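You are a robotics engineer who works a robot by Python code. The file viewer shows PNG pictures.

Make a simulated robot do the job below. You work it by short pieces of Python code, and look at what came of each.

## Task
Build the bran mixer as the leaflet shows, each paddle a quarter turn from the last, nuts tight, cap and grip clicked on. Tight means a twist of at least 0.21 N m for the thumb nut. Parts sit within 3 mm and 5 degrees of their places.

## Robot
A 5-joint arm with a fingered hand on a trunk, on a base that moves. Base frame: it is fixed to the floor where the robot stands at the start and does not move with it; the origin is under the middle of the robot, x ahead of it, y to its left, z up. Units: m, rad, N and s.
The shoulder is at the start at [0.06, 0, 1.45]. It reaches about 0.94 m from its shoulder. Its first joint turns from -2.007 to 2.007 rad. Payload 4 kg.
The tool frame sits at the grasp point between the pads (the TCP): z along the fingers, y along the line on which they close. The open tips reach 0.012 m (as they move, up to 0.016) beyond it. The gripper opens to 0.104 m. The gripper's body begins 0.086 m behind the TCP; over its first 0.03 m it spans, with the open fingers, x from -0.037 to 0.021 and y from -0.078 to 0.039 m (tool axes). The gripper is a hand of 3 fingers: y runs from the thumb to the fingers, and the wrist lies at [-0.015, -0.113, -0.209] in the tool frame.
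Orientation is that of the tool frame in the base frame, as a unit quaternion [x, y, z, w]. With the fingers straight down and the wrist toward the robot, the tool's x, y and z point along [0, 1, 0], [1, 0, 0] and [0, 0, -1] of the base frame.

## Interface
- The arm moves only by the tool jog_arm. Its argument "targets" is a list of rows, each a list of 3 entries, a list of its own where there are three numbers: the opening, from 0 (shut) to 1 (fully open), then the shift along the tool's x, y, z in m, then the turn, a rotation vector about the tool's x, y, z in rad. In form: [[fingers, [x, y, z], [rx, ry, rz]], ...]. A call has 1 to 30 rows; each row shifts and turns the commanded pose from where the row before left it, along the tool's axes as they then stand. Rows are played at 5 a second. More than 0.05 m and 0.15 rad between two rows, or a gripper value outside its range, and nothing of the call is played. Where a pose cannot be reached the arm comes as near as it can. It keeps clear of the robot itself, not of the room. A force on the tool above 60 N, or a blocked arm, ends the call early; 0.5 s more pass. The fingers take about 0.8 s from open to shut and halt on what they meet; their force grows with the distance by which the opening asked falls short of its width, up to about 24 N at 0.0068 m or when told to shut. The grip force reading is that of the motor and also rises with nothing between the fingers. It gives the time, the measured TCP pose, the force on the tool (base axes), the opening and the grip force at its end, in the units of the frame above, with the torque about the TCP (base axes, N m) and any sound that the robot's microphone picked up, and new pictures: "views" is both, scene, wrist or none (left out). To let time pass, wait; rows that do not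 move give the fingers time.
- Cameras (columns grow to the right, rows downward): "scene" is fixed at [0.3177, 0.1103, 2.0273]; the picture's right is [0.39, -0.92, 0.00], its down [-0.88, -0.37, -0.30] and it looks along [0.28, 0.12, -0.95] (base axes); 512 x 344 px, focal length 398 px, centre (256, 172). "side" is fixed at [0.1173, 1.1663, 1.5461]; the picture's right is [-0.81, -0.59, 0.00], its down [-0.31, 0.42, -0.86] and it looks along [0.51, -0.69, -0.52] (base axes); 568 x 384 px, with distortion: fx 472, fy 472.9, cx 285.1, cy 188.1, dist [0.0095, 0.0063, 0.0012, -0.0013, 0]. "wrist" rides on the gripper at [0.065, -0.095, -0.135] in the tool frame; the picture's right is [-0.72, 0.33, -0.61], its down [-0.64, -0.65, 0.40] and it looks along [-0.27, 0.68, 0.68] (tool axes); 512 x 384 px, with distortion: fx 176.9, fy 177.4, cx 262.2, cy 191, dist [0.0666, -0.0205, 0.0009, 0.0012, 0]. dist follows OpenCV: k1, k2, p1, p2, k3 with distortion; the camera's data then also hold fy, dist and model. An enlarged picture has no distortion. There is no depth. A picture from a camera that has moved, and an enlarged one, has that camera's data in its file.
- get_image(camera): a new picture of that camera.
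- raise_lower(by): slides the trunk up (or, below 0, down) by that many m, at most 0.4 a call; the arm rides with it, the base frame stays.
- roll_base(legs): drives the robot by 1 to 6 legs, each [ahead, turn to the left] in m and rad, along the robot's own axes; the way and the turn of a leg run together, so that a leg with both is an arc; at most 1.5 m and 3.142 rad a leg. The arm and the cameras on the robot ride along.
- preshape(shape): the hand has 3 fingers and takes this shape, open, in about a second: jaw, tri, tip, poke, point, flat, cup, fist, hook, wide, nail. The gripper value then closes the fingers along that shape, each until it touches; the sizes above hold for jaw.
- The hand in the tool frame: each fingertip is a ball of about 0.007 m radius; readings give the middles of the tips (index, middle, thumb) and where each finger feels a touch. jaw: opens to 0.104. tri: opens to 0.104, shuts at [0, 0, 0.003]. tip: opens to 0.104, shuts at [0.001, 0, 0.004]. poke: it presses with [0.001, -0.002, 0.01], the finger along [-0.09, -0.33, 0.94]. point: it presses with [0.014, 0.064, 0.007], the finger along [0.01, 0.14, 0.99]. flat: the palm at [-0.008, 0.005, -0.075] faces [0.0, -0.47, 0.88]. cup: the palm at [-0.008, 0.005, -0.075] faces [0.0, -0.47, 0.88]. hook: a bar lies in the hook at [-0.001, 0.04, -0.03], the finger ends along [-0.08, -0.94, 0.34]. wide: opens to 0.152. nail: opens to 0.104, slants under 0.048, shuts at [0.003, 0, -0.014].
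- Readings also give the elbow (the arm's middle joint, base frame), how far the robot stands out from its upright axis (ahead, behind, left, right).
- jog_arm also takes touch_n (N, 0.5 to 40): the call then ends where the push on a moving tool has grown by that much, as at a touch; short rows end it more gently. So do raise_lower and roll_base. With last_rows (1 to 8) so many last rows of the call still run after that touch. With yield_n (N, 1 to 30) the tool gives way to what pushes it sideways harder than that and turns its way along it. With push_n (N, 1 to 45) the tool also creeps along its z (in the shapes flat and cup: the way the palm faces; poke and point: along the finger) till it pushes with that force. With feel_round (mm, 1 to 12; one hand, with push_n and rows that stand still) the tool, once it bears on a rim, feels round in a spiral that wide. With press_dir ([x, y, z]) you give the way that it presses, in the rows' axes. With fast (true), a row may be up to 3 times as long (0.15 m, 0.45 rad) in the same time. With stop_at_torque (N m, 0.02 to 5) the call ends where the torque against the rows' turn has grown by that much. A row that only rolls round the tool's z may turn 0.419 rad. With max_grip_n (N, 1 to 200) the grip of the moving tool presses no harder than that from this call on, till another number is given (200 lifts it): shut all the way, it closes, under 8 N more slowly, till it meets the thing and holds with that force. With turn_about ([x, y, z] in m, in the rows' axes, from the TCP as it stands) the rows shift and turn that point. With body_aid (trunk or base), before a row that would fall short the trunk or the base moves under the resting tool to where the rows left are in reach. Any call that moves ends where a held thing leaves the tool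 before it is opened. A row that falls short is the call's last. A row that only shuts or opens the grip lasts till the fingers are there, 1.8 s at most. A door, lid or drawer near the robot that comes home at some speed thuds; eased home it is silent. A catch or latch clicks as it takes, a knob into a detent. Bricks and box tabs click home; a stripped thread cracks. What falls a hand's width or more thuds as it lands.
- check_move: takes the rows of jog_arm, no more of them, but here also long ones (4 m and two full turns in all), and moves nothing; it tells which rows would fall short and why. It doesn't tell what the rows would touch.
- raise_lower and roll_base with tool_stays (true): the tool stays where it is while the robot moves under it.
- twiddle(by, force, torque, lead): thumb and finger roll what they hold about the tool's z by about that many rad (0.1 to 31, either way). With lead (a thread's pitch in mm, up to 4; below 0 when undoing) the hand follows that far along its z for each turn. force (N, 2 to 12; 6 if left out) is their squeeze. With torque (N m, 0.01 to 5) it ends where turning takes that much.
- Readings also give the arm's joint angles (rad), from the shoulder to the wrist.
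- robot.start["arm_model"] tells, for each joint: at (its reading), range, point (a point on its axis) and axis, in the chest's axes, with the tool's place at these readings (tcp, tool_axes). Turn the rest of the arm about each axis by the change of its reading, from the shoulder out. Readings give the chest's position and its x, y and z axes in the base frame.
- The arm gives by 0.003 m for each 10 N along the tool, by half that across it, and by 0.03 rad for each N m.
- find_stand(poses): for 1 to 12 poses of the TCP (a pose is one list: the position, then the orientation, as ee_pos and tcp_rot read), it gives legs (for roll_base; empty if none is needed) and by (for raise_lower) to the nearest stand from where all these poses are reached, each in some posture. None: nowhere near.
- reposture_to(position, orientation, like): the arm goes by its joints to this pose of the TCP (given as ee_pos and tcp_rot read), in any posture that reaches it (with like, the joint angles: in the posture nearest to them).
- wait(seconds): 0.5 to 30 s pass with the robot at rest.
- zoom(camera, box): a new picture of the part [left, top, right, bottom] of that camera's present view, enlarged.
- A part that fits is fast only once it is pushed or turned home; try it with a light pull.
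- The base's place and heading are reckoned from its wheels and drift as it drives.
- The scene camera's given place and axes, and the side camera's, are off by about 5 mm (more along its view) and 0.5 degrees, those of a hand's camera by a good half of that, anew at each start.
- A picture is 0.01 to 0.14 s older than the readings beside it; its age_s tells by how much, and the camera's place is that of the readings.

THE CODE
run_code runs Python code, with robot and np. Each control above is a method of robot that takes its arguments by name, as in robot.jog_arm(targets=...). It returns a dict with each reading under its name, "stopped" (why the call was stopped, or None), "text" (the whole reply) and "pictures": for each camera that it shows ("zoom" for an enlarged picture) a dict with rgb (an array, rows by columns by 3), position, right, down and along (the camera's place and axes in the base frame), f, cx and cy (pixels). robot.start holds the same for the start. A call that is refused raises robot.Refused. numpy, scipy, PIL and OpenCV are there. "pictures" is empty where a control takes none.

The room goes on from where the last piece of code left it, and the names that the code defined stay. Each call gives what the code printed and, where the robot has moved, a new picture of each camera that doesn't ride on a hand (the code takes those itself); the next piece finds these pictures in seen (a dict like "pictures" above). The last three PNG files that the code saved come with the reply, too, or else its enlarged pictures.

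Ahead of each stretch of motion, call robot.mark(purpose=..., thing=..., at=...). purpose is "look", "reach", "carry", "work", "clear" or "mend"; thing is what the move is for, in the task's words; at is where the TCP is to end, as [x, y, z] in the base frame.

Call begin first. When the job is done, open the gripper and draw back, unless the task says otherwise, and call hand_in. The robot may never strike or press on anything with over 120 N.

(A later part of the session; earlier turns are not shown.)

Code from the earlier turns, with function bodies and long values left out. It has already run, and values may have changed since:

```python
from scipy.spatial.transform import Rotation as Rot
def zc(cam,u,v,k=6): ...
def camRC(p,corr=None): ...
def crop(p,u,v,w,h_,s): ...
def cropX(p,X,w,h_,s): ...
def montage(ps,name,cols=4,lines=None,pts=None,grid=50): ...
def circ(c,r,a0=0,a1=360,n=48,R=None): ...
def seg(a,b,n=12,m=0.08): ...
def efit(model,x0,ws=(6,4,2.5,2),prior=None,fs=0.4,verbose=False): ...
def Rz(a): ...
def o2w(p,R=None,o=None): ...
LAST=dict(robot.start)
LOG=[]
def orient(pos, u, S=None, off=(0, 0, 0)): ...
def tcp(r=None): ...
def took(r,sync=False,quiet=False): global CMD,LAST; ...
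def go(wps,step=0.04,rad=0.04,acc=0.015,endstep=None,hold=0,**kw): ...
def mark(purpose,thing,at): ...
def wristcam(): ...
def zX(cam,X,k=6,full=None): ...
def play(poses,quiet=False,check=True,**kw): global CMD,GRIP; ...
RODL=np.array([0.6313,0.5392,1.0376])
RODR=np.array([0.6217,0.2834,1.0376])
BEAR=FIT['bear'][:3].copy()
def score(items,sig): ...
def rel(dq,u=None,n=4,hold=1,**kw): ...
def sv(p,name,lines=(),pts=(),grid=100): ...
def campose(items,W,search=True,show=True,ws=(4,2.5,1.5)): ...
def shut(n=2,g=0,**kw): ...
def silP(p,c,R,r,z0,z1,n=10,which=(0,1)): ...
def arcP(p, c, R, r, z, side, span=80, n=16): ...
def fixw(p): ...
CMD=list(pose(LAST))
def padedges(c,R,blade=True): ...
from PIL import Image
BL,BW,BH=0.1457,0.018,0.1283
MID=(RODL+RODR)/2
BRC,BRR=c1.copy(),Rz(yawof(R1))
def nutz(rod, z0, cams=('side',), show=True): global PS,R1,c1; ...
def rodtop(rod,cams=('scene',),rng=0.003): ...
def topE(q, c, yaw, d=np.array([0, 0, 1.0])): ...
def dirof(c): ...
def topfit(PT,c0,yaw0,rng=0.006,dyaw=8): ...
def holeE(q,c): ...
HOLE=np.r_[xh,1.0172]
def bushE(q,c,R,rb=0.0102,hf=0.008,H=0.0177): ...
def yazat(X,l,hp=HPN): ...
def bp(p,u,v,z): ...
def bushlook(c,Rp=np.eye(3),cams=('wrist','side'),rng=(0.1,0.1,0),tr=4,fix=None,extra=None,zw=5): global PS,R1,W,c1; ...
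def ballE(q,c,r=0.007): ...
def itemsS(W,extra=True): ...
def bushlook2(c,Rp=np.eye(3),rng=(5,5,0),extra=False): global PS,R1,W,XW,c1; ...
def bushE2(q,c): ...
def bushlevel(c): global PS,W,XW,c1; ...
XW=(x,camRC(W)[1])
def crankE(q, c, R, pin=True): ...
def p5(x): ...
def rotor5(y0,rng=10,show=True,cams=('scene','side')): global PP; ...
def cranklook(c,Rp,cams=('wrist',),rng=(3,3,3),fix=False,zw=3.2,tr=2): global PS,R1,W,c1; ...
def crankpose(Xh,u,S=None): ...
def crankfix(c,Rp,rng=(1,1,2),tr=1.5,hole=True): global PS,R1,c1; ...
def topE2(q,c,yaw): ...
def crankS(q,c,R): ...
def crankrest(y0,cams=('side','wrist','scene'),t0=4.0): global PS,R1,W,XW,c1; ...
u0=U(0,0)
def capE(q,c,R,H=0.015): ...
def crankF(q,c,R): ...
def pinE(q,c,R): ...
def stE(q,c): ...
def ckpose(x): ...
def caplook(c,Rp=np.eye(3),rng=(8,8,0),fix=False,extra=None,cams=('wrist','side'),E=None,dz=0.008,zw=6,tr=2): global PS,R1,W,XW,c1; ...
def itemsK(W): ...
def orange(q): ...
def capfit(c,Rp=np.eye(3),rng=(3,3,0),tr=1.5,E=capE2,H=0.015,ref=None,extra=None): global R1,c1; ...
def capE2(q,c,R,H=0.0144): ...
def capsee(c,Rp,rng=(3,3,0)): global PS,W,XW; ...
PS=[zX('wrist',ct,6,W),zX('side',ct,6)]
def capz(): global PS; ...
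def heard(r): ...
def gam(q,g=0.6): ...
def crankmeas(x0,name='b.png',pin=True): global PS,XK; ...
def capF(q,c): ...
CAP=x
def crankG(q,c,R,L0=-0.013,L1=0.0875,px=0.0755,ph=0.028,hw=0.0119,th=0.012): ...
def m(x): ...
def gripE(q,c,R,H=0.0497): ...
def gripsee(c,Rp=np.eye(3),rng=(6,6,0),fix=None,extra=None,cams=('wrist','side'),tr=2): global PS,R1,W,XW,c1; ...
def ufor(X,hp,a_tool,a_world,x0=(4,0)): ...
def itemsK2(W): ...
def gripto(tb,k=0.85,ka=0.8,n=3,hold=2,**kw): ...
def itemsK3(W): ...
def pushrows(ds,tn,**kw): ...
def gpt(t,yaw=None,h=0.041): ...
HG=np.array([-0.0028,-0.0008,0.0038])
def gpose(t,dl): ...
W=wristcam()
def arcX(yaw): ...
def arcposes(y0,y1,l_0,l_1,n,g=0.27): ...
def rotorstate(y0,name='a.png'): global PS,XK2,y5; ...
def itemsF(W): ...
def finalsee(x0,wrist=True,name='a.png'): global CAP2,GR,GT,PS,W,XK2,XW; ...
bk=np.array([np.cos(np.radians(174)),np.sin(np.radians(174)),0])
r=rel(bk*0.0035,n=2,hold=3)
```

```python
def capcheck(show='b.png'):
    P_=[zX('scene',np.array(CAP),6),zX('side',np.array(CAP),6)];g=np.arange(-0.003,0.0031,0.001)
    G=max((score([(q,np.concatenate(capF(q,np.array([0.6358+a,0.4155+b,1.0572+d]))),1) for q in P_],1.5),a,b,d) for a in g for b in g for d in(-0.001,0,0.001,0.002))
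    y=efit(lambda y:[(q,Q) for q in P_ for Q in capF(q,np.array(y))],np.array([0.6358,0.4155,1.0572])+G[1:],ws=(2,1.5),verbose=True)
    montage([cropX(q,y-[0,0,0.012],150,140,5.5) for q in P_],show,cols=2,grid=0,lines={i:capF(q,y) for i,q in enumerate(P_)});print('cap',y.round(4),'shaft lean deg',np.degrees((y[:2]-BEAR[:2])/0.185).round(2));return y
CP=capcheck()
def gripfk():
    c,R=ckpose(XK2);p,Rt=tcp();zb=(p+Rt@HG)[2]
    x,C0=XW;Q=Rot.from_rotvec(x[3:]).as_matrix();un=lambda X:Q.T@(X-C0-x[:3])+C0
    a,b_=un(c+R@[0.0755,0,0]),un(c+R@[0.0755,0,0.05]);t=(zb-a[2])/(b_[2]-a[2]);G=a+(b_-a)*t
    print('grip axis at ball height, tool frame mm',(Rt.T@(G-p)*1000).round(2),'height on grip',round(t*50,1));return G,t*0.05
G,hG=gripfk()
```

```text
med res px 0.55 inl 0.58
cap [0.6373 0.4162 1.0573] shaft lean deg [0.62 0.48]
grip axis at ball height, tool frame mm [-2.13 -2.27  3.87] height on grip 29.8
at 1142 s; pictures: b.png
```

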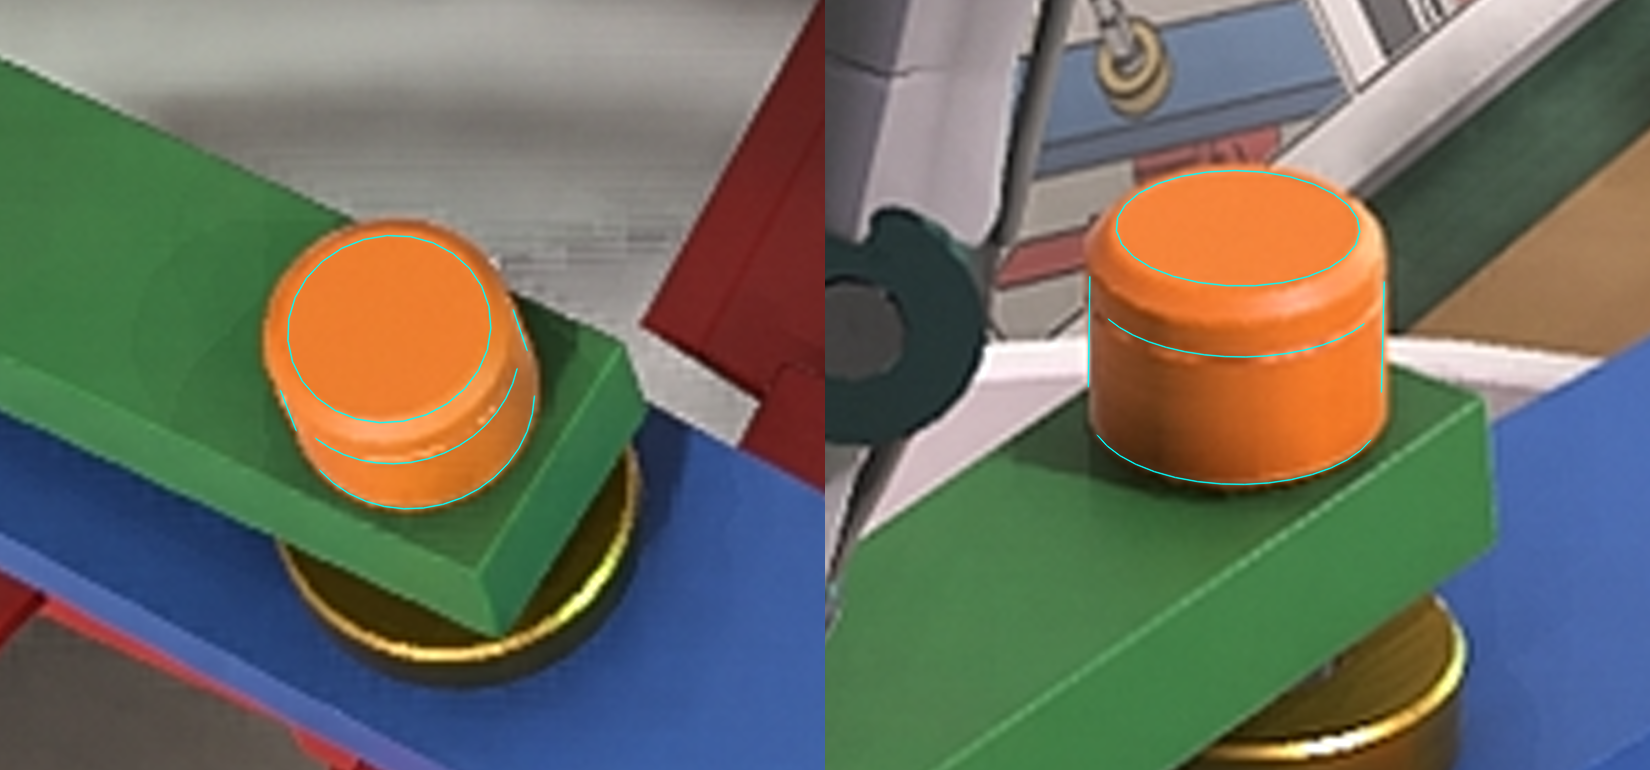

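```python
p,Rt=tcp();pc,Rc=o2w(*CMD);d=G-(p+Rt@HG);d[2]=0
mark('work','crank',p+[-0.005,-0.002,0])
r=rel(0.7*d,n=1,hold=1,g=0,max_grip_n=8)
if LAST['finger_force']<5:r=shut(2,g=0)
print(LAST['fingertips'])
finalsee(XK2);G,hG=gripfk()
```

```text
t 1142.7 tcp [0.6451 0.4958 1.0727] lean/pitch [-5.02  0.3 ] yaz 23.24 F [-0.4, 0.3, 0.8] M [0.0, 0.01, 0.0] gap 0.0165 8.1 stop None {'touch': [[0.0036, 0.0081, 0.004], [-0.0089, 0.0086, 0.0038], [-0.001, -0.015, 0.0036]]}
[[0.0061, 0.0116, 0.0055], [-0.0106, 0.0128, 0.0039], [0.0005, -0.021, 0.0028]]
med res px 0.28 inl 0.79
camera shift mm [ 3.9081 -0.7687 -2.6585] rot deg [ 0.7755  0.346  -0.0858]
med res px 0.34 inl 0.73
crank [0.6369 0.4168 1.0423] yaw/droop/roll [84.26  4.41  3.8 ] total 5.82 grip top above crank 0.0496
med res px 0.53 inl 0.65
cap [0.635  0.4184 1.0591]
grip axis at ball height, tool frame mm [-2.66 -2.67  3.82] height on grip 28.8
at 1143 s; pictures: scene, side, a.png
```

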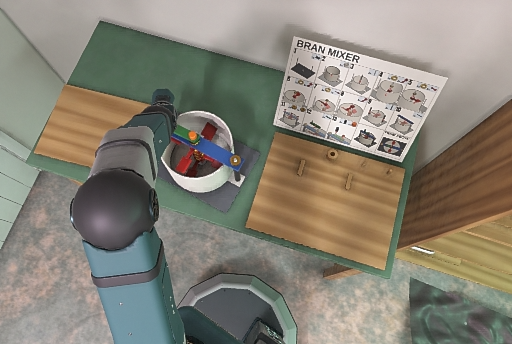

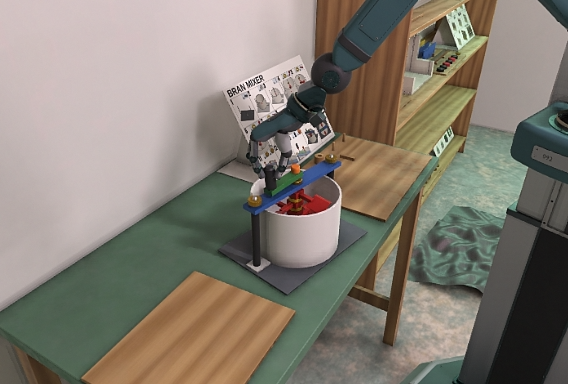

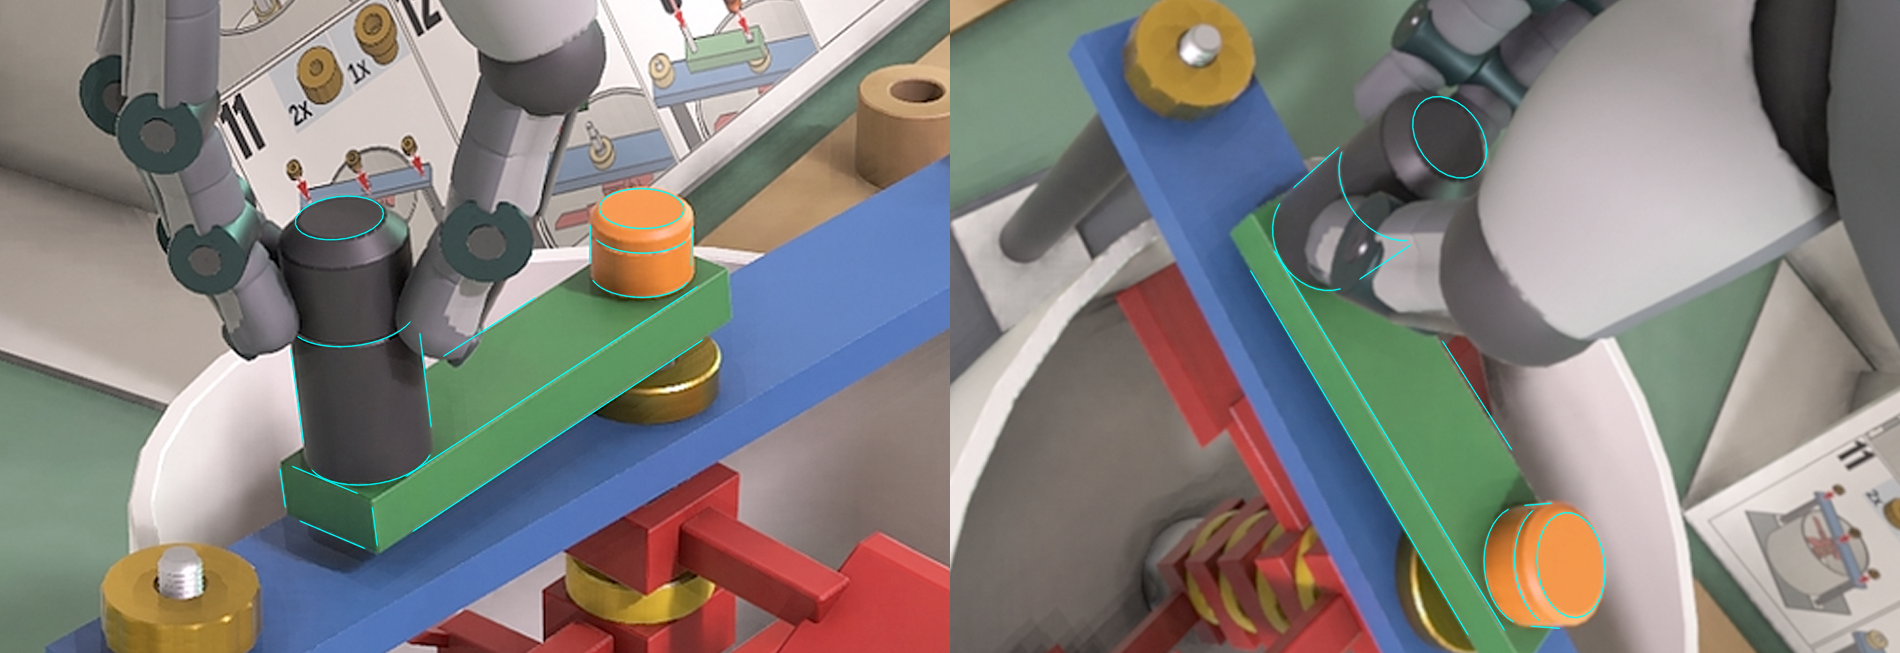

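```python
def crankmove(goals,n=3,hold=2,tn=4):
    # goals: (yaw,droop,roll,dx,dy); the hand follows the grip rigidly, as far as five joints allow
    c,R=ckpose(XK2);pv=c-0.006*R[:,2];gl=np.array([0.0755,0,0.006+hG]);G0=pv+R@gl
    pc,Rc=o2w(*CMD);hp=np.array([-0.0027,-0.002,0.0038]);X0_=pc+Rc@hp;a_t=Rc.T@R[:,2]
    prev=np.r_[np.degrees(XK2[3:6]),0,0];ps=[]
    for g_ in goals:
        g_=np.array(g_,float)
        for t in np.linspace(0,1,n+1)[1:]:
            v=prev+(g_-prev)*(0.5-0.5*np.cos(np.pi*t));Rn=ckpose(np.r_[0,0,0,np.radians(v[:3])])[1]
            X=X0_+(pv+[v[3],v[4],0]+Rn@gl-G0);u,s=ufor(X,hp,a_t,Rn[:,2],(-4,0));Rt=orient(X,u,None,hp);ps.append((0,X-Rt@hp,Rt))
        prev=g_
    r=play(ps+[ps[-1]]*hold,touch_n=tn);print(heard(r),r.get('mean force'))
    return np.r_[c+[prev[3],prev[4],0],np.radians(prev[:3])]
x0=crankmove([(84.5,1.5,-0.3,-0.0016,-0.0016)],n=4)
finalsee(x0);G,hG=gripfk();CP=capcheck();y5=rotor5(175,show=False)
```

```text
t 1144.3 tcp [0.6397 0.4938 1.0762] lean/pitch [-5.59 -4.7 ] yaz 23.28 F [-0.3, 0.1, -0.7] M [0.01, -0.01, 0.01] gap 0.0166 8.5 stop None {'touch': [[0.0038, 0.0089, 0.0038], [-0.0087, 0.0093, 0.0045], [-0.0007, -0.013, 0.0043]]}
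None [0.4, 0.37, -0.3]
med res px 0.31 inl 0.78
camera shift mm [ 2.6846 -0.7971 -1.8091] rot deg [ 0.7987  0.2527 -0.1122]
med res px 0.33 inl 0.74
crank [0.6346 0.4152 1.0425] yaw/droop/roll [84.43  1.39 -1.  ] total 1.72 grip top above crank 0.0495
med res px 0.43 inl 0.65
cap [0.6337 0.4175 1.0589]
grip axis at ball height, tool frame mm [-3.54 -2.02  3.63] height on grip 29.0
med res px 0.48 inl 0.61
cap [0.6354 0.4151 1.0573] shaft lean deg [0.04 0.16]
med res px 0.45 inl 0.64
paddle 5 174.06 0.9988 3.41
at 1144 s; pictures: scene, side, a.png, b.png
```

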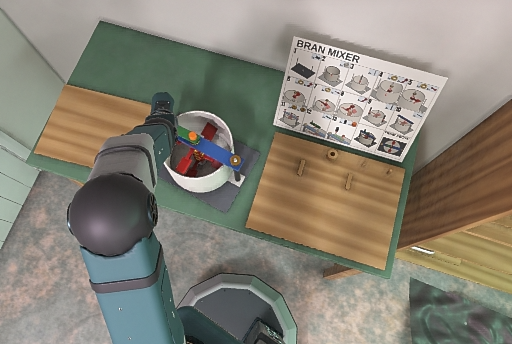

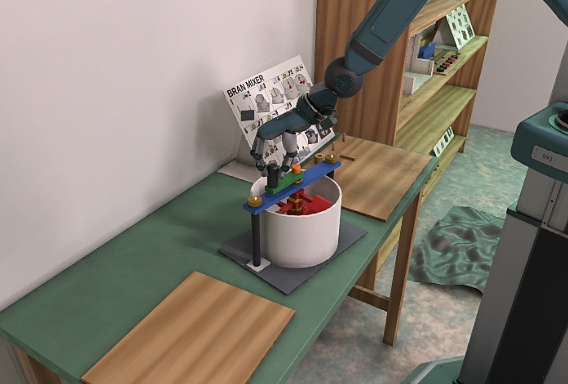

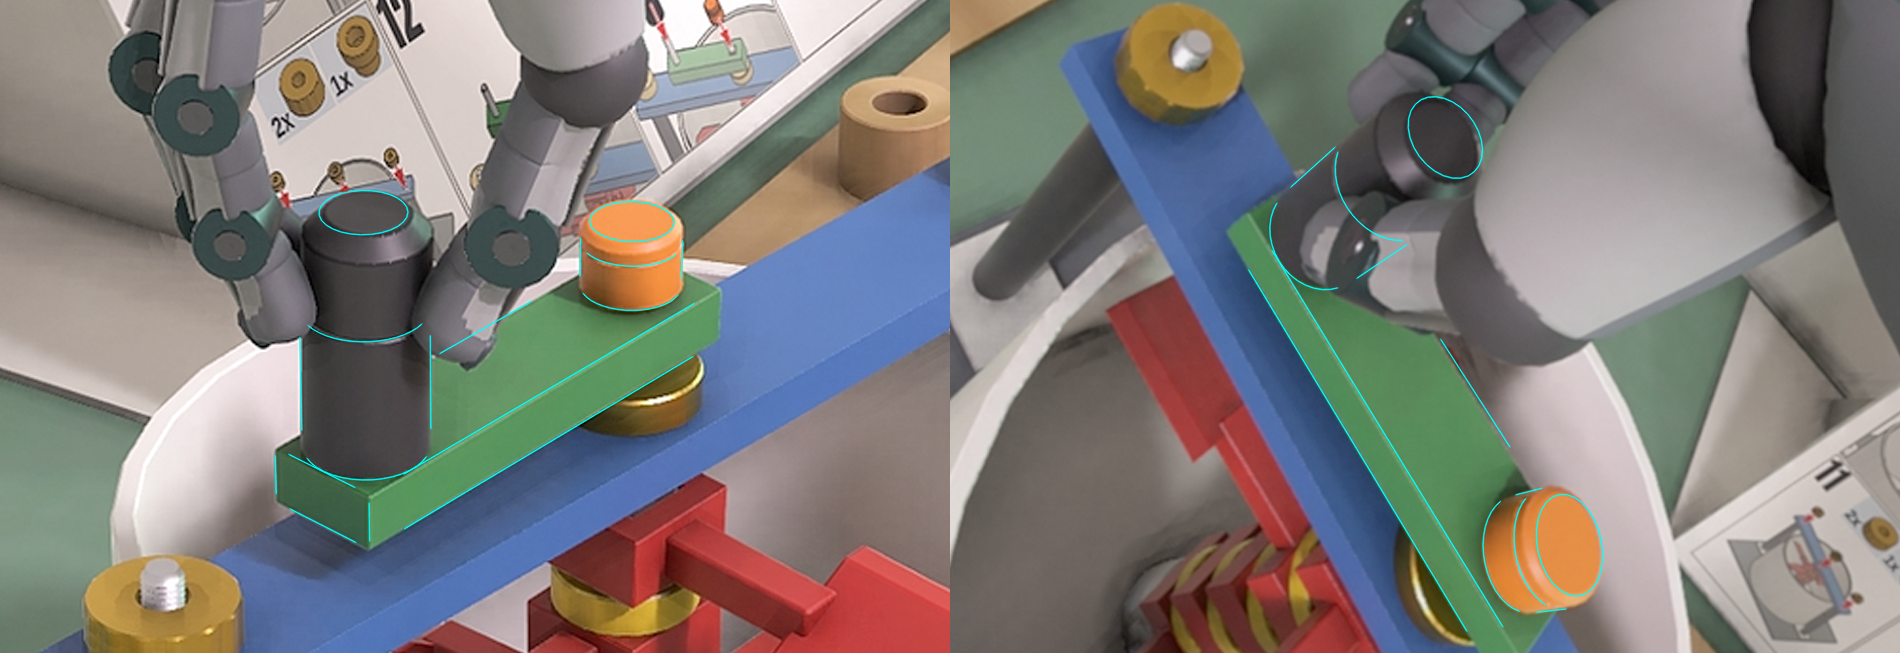

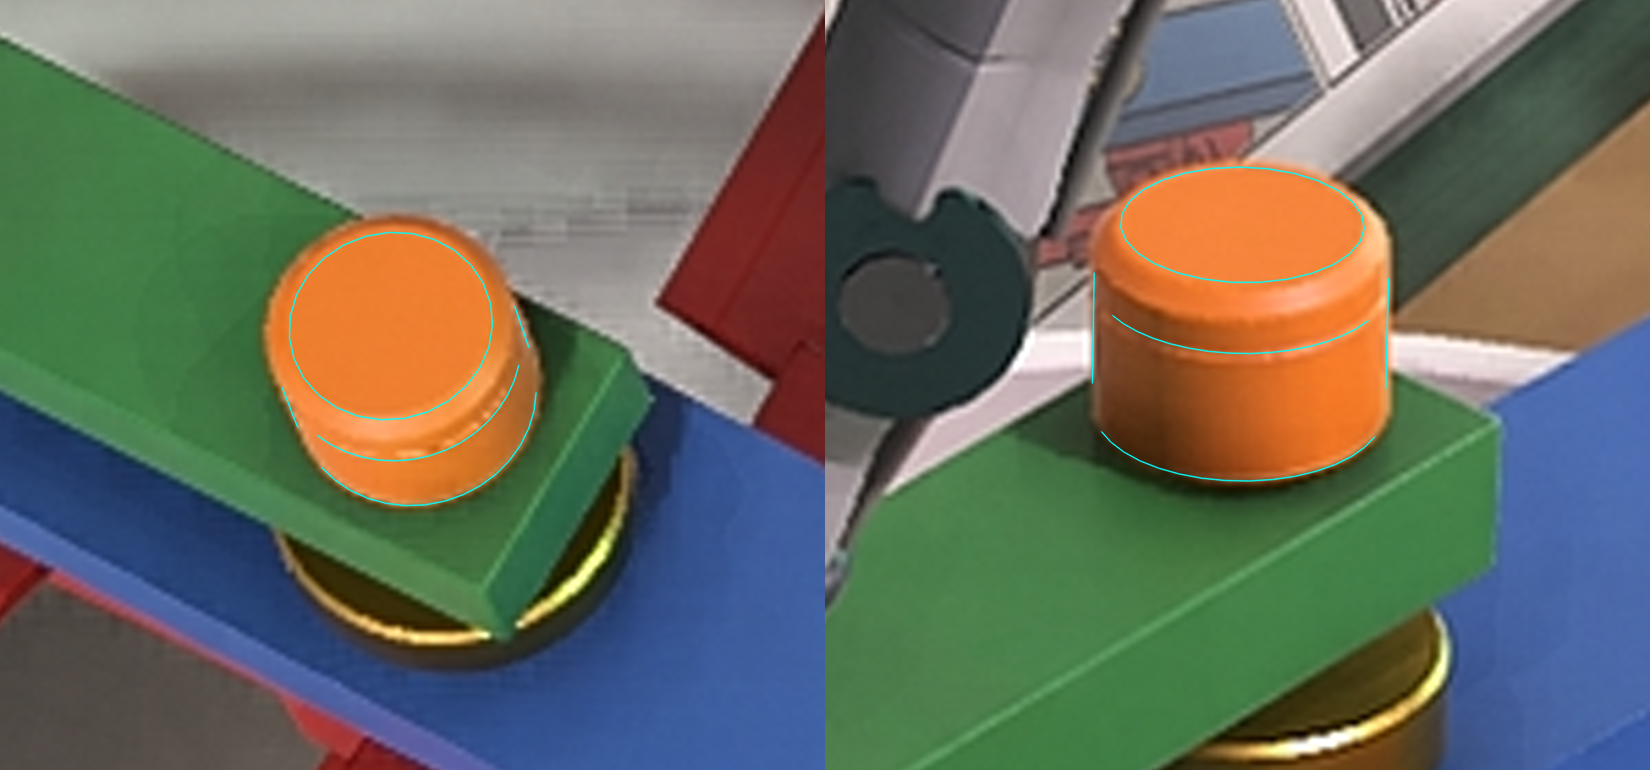

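```python
x0=crankmove([(84.4,3.5,-0.3,0.0002,-0.0006)],n=3,hold=1)
pc,Rc=o2w(*CMD)
mark('clear','grip',pc+[-0.03,-0.02,0.08])
r=play([(0.36,pc,Rc)]*3,check=False);print(LAST['fingertips'])
x0[4]=np.radians(4.4)
finalsee(x0);CP=capcheck();y5=rotor5(175,show=False)
```

```text
t 1145.3 tcp [0.6397 0.495  1.0736] lean/pitch [-4.08 -2.97] yaz 25.02 F [-0.6, 1.0, 0.1] M [0.03, 0.0, -0.03] gap 0.0166 8.2 stop None {'touch': [[0.0035, 0.0086, 0.0043], [-0.0088, 0.0085, 0.0042], [-0.0012, -0.013, 0.0027]]}
None None
t 1146.9 tcp [0.6398 0.495  1.0738] lean/pitch [-4.2  -3.16] yaz 25.01 F [0.0, 0.2, -0.1] M [-0.01, -0.01, -0.02] gap 0.0368 0.0 stop None {}
[[0.0059, 0.0267, 0.0035], [-0.0107, 0.0261, 0.005], [-0.0002, -0.0267, 0.003]]
med res px 0.3 inl 0.76
camera shift mm [ 2.8338 -0.181  -1.7158] rot deg [ 0.7997  0.2072 -0.1446]
med res px 0.37 inl 0.75
crank [0.6352 0.4167 1.0424] yaw/droop/roll [84.19  4.67 -0.65] total 4.71 grip top above crank 0.0494
med res px 0.34 inl 0.72
cap [0.6339 0.4183 1.0587]
med res px 0.4 inl 0.65
cap [0.6355 0.4162 1.0573] shaft lean deg [0.06 0.48]
med res px 0.69 inl 0.5
paddle 5 173.73 0.9983 2.77
at 1147 s; pictures: scene, side, a.png, b.png
```

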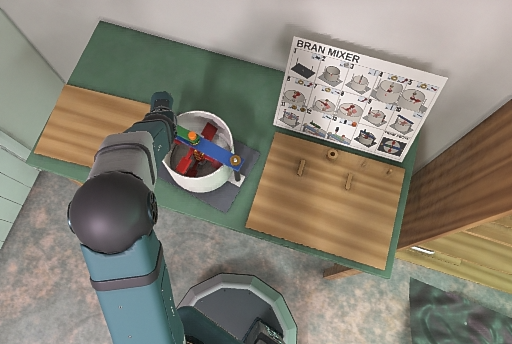

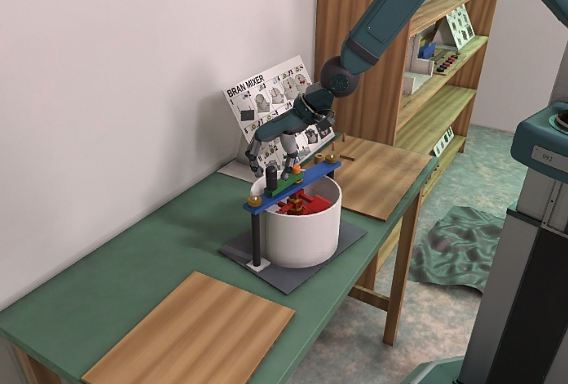

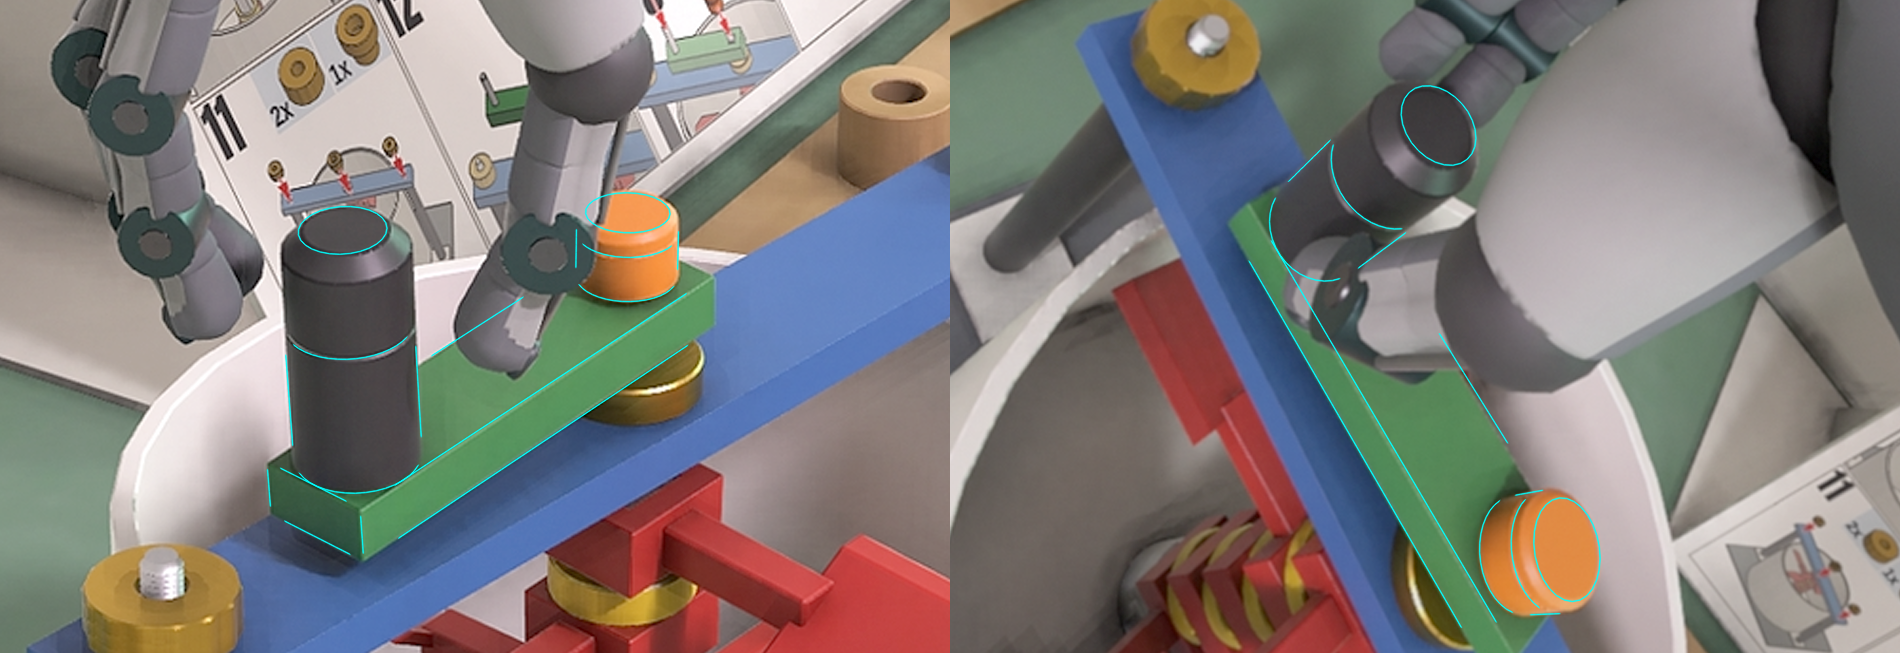

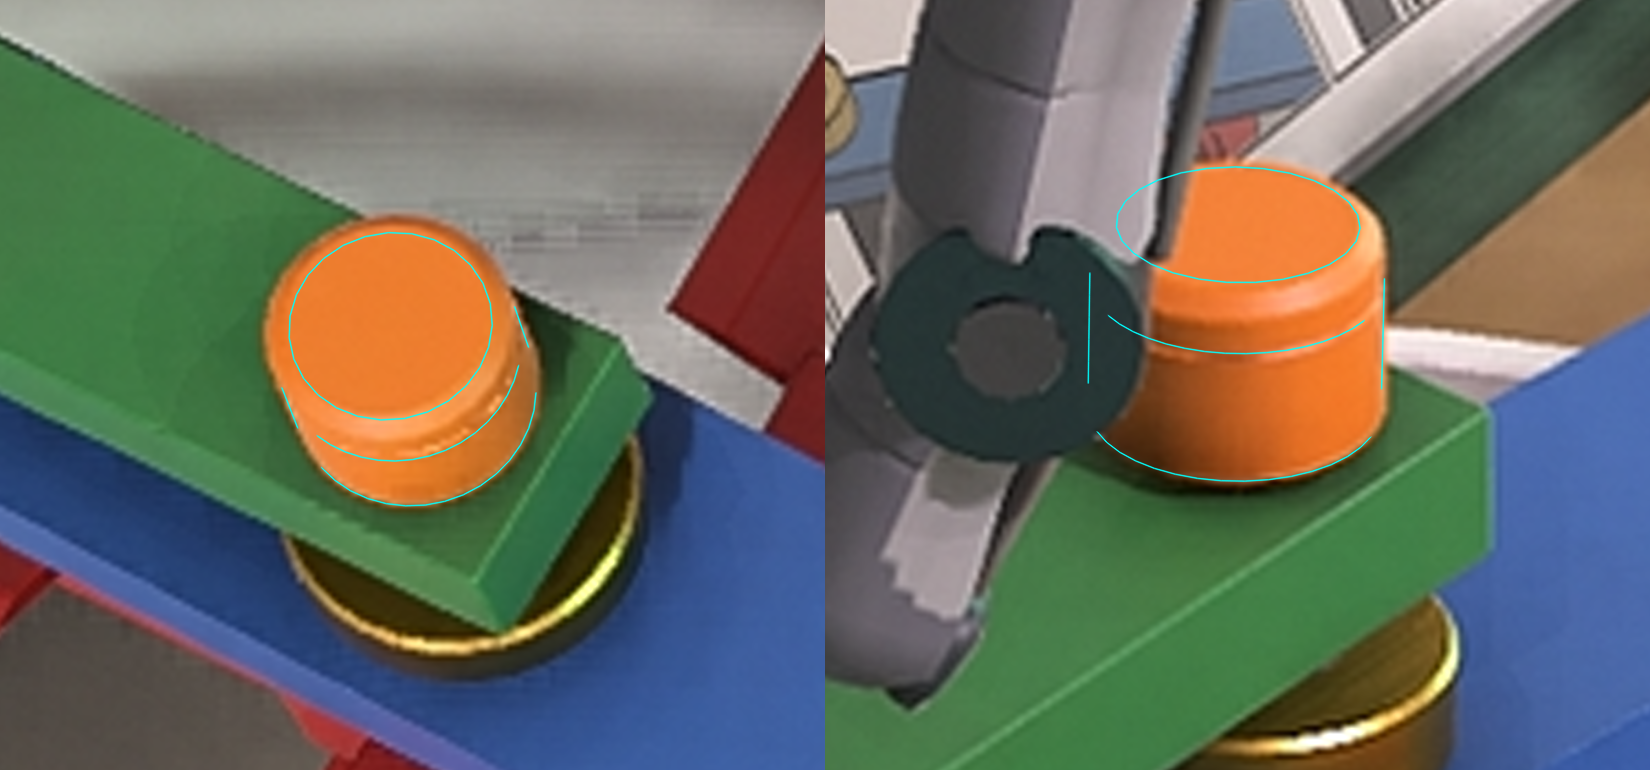

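```python
pc,Rc=o2w(*CMD);u_=Rc.T@[0,0,-1.]
dest=np.array([0.55,0.24,1.19]);mark('clear','mixer',dest)
r=go([(pc+[0,0.001,0.05],u_,0.42),(pc+[-0.02,-0.04,0.09],u0,0.7),(dest,u0,1.0)],step=0.04,rad=0.02,acc=0.01,endstep=0.012,touch_n=None or 40) if False else go([(pc+[0,0.001,0.05],u_,0.42),(pc+[-0.02,-0.04,0.09],u0,0.7),(dest,u0,1.0)],step=0.04,rad=0.02,acc=0.01,endstep=0.012)
r=took(robot.wait(seconds=3));print(heard(r))
finalsee(XK2,wrist=False);CP=capcheck(None) if False else None
y5=rotor5(174,show=False)
M_=np.array([MID[0],MID[1],0.97])
montage([crop(zX('scene',M_,3.5),256,172,512,344,1.85),crop(zX('side',M_,3),284,192,520,344,1.85)],'b.png',cols=2,grid=0)
sv(crop(zc('scene',378,140,6),256,172,512,344,2.5),'c.png',grid=0)
```

```text
t 1149.9 tcp [0.5504 0.2405 1.1888] lean/pitch [0.07 0.25] yaz 5.88 F [0.4, 0.4, 0.6] M [0.02, 0.0, -0.01] gap 0.1017 0.1 stop None {}
t 1152.9 tcp [0.5504 0.2405 1.1887] lean/pitch [0.07 0.25] yaz 5.88 F [0.0, 0.2, 0.2] M [0.01, 0.0, 0.01] gap 0.1017 0.0 stop None {}
None
med res px 0.27 inl 0.76
crank [0.636  0.4172 1.0419] yaw/droop/roll [84.93  4.21 -1.32] total 4.41 grip top above crank 0.0497
med res px 0.49 inl 0.62
cap [0.6355 0.4162 1.0573]
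med res px 0.69 inl 0.51
paddle 5 173.75 0.9983 2.76
at 1153 s; pictures: scene, side, a.png, b.png, c.png
```

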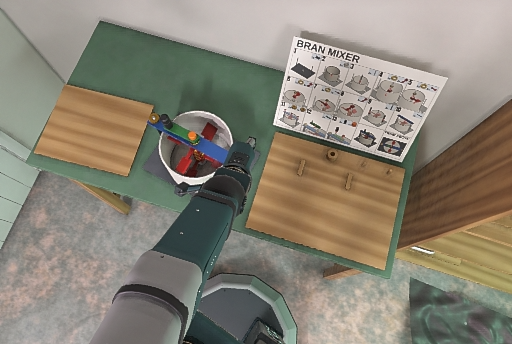

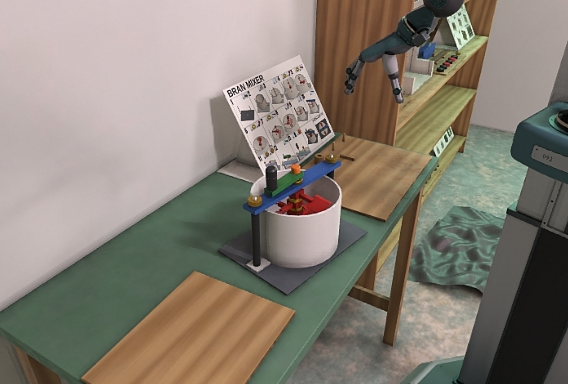

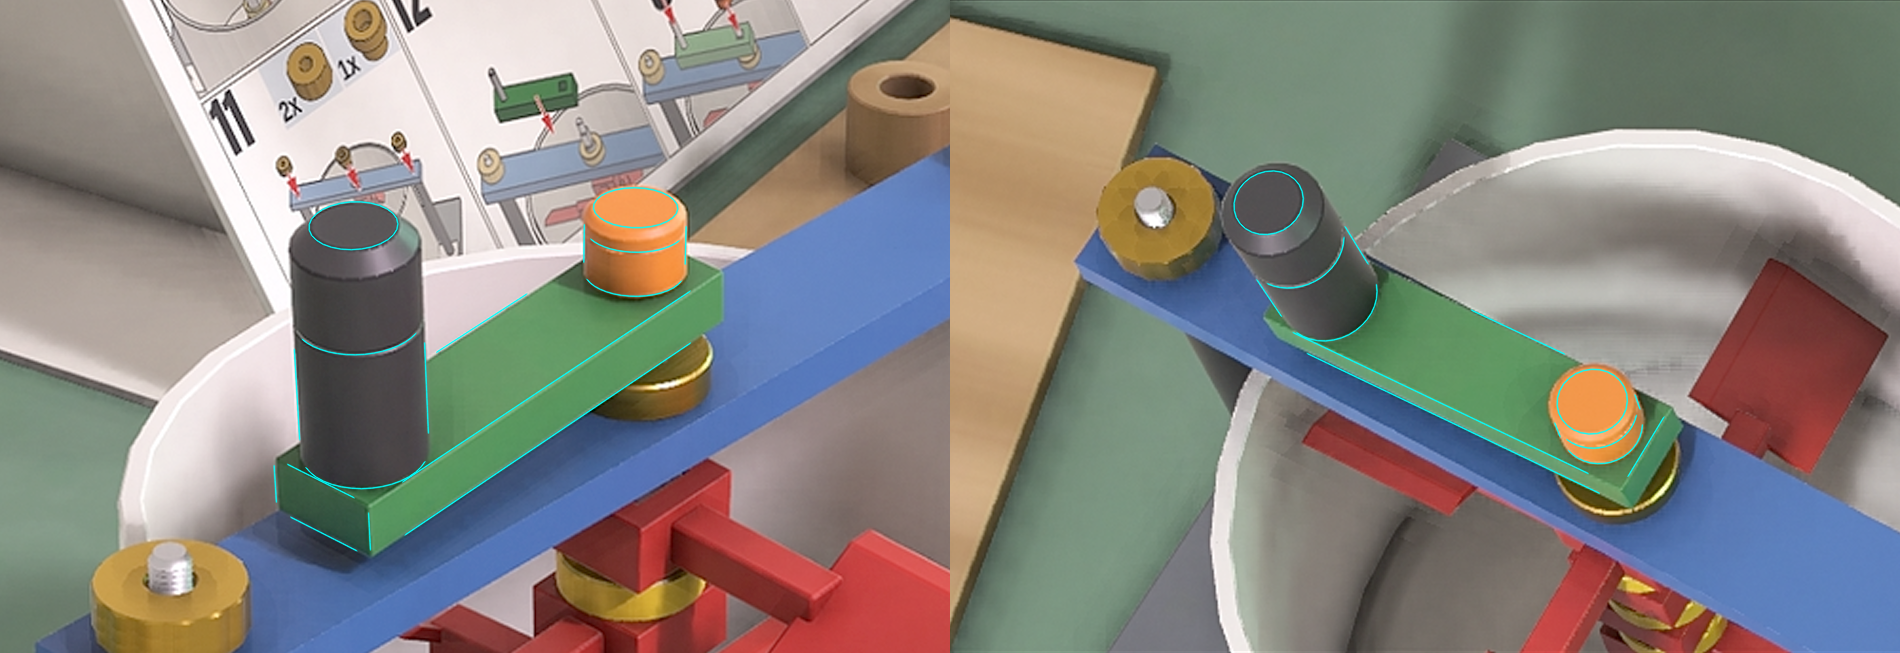

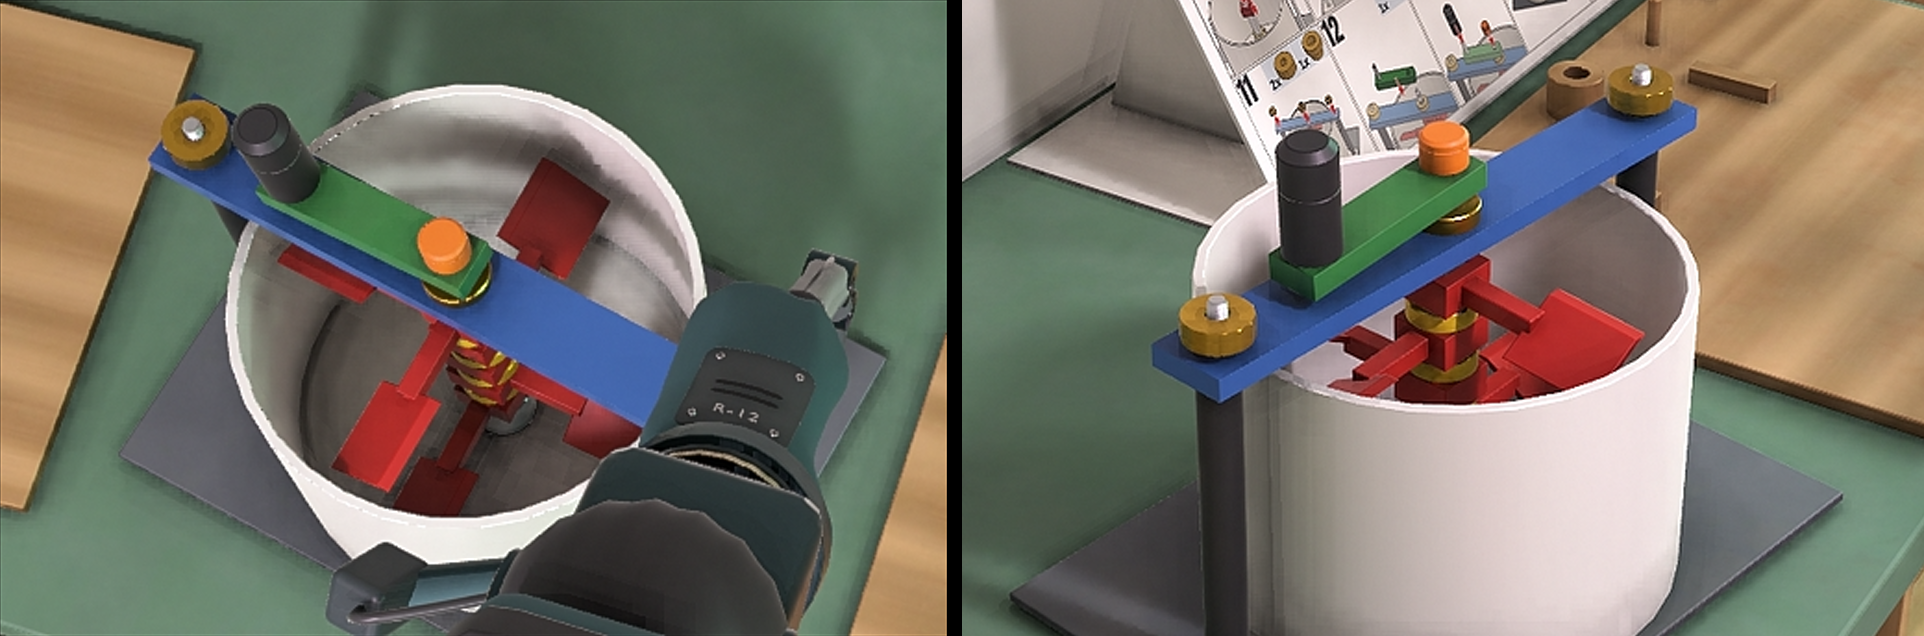

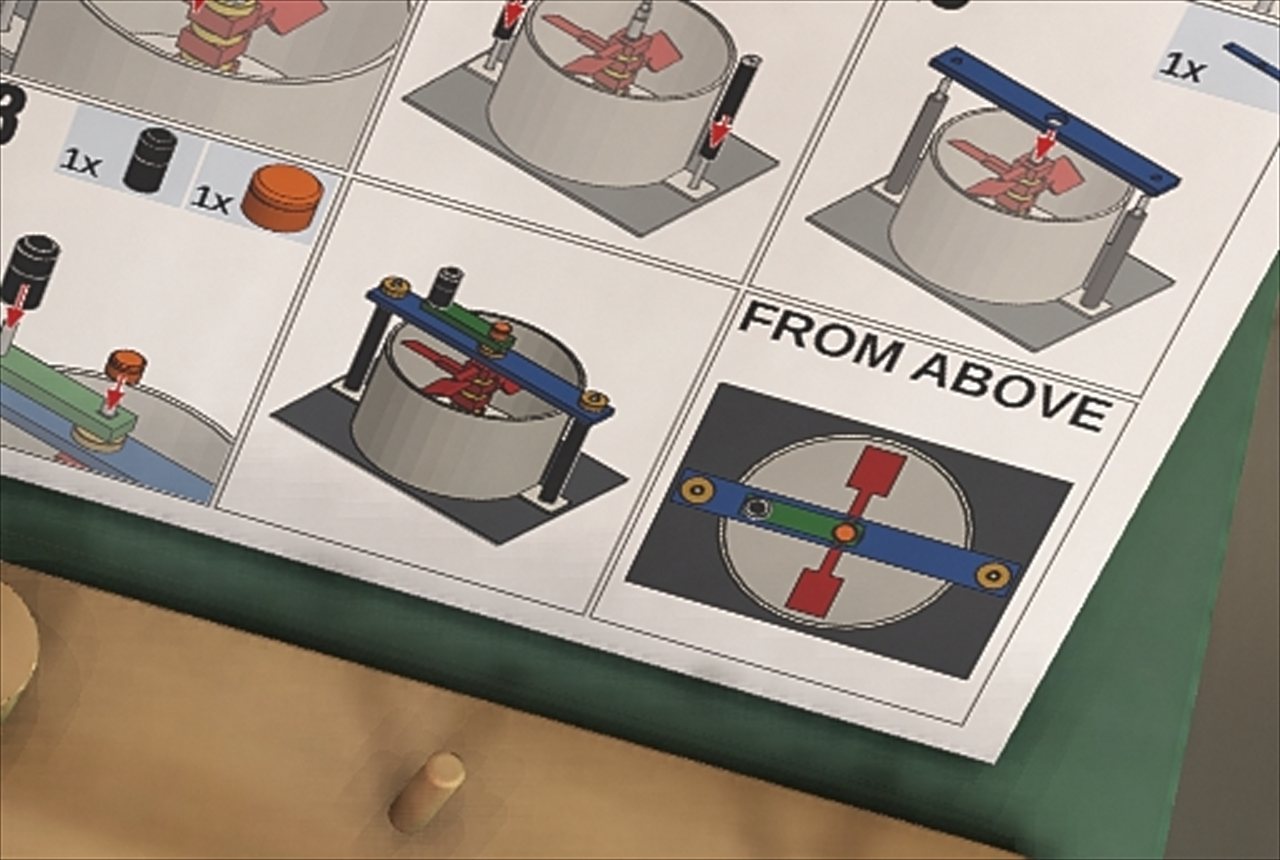

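```python
sc=zX('scene',np.array([MID[0],MID[1],0.94]),4.5);W=wristcam();ww=zX('wrist',np.array([MID[0],MID[1],0.94]),2,W)
LL=[]
for i,y0 in enumerate((174.2,264.2,354.2,84.2,174.2)):
    z0=0.9988-(4-i)*0.0255
    ax=BEAR[:2]+(np.array([0.6355,0.4162])-BEAR[:2])*(z0-0.872)/0.185
    def E(x):
        R=Rz(x[0])@Rot.from_euler('y',0.04 if i==4 else 0.02).as_matrix();L=padedges(np.r_[ax,z0],R)[8:]
        if i==3:return [L[3]]+[L[1]]
        return L
    G=max((score([(sc,np.concatenate(E([np.radians(y0+a)])),1)],1.2),a) for a in np.arange(-8,8.1,0.25))
    print('paddle',i+1,'heading',round(y0+G[1],1),'off',G[1]);LL+=E([np.radians(y0+G[1])])
sv(gam(crop(sc,256,172,512,344,2.6),0.7),'b.png',lines=LL,grid=0)
print(nutz(RODL,1.0315,show=False),nutz(RODR,1.0318,show=False))
sd=zX('side',HOLE,6);cc_=np.array([HOLE[0],HOLE[1]+0.0005,1.0252])
sv(gam(cropX(sd,HOLE+[0,0,0.012],160,130,6),0.7),'a.png',lines=bushE2(sd,cc_)[:1]+bushE2(sd,cc_)[2:3],grid=0)
print([ (L['t'],L['heard']) for L in LOG if L.get('heard')])
```

```text
paddle 1 heading 177.0 off 2.75
paddle 2 heading 266.2 off 2.0
paddle 3 heading 356.4 off 2.25
paddle 4 heading 86.0 off 1.75
paddle 5 heading 175.4 off 1.25
nut top 1.03124 side 0.07
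nut top 1.03164 side 0.17
1.0312421439362625 1.03164468286445
[(1102.2, 'snap'), (1131.1, 'snap')]
at 1153 s; pictures: b.png, a.png
```

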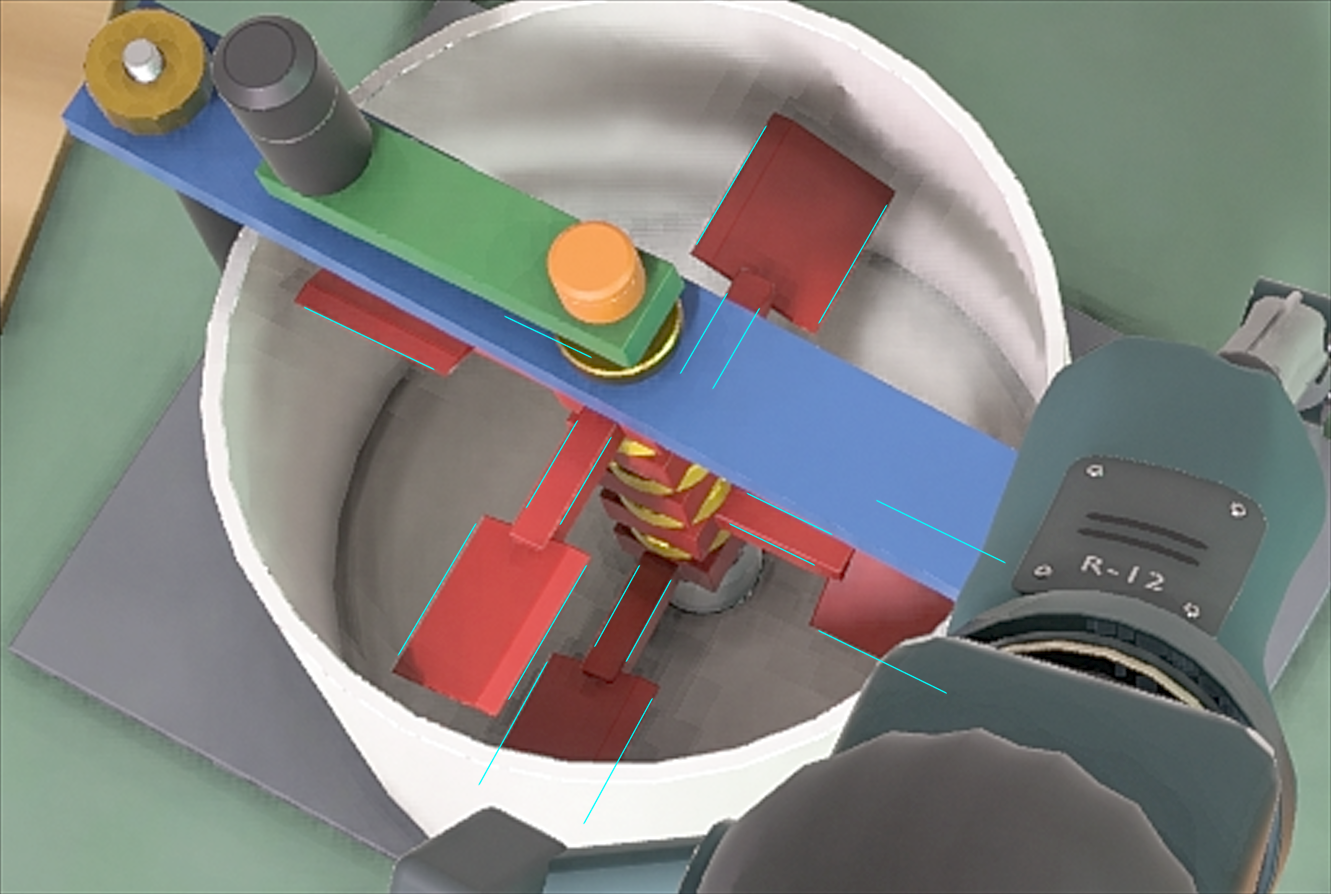

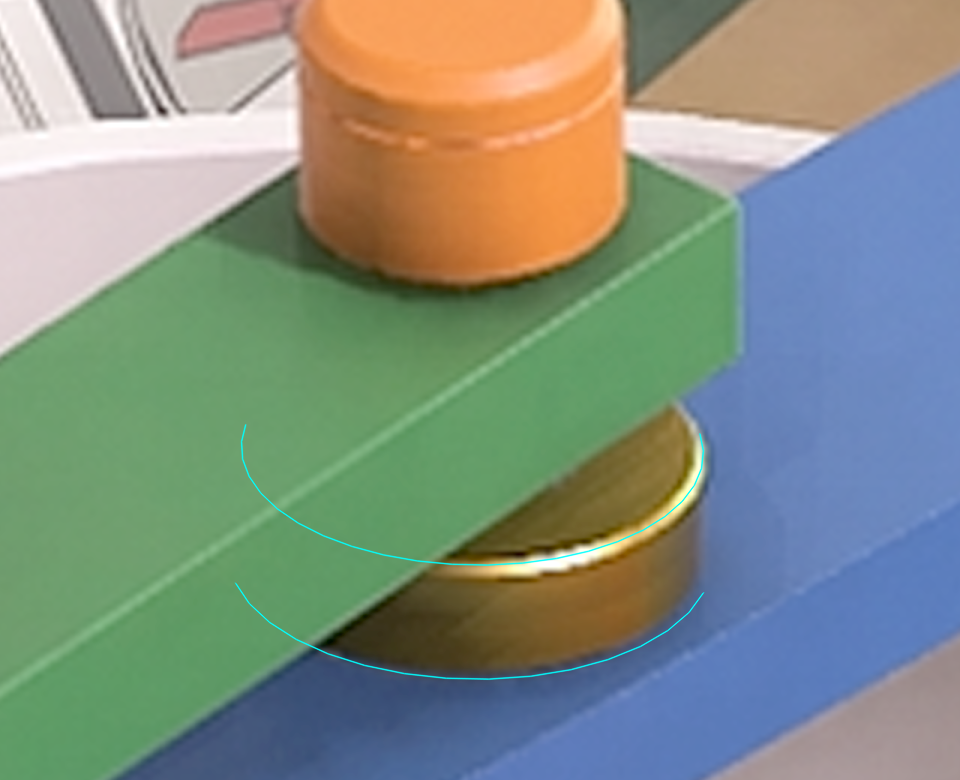

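```python
from PIL import Image
a = robot.get_image(camera="scene")
b = robot.get_image(camera="side")
Image.fromarray(a["pictures"]["scene"]["rgb"]).resize((1024,688), Image.LANCZOS).save("final_scene.png")
Image.fromarray(b["pictures"]["side"]["rgb"]).resize((1136,768), Image.LANCZOS).save("final_side.png")
print(b["text"][:800])
```

```text
taken
at 1153 s; pictures: final_scene.png, final_side.png
```

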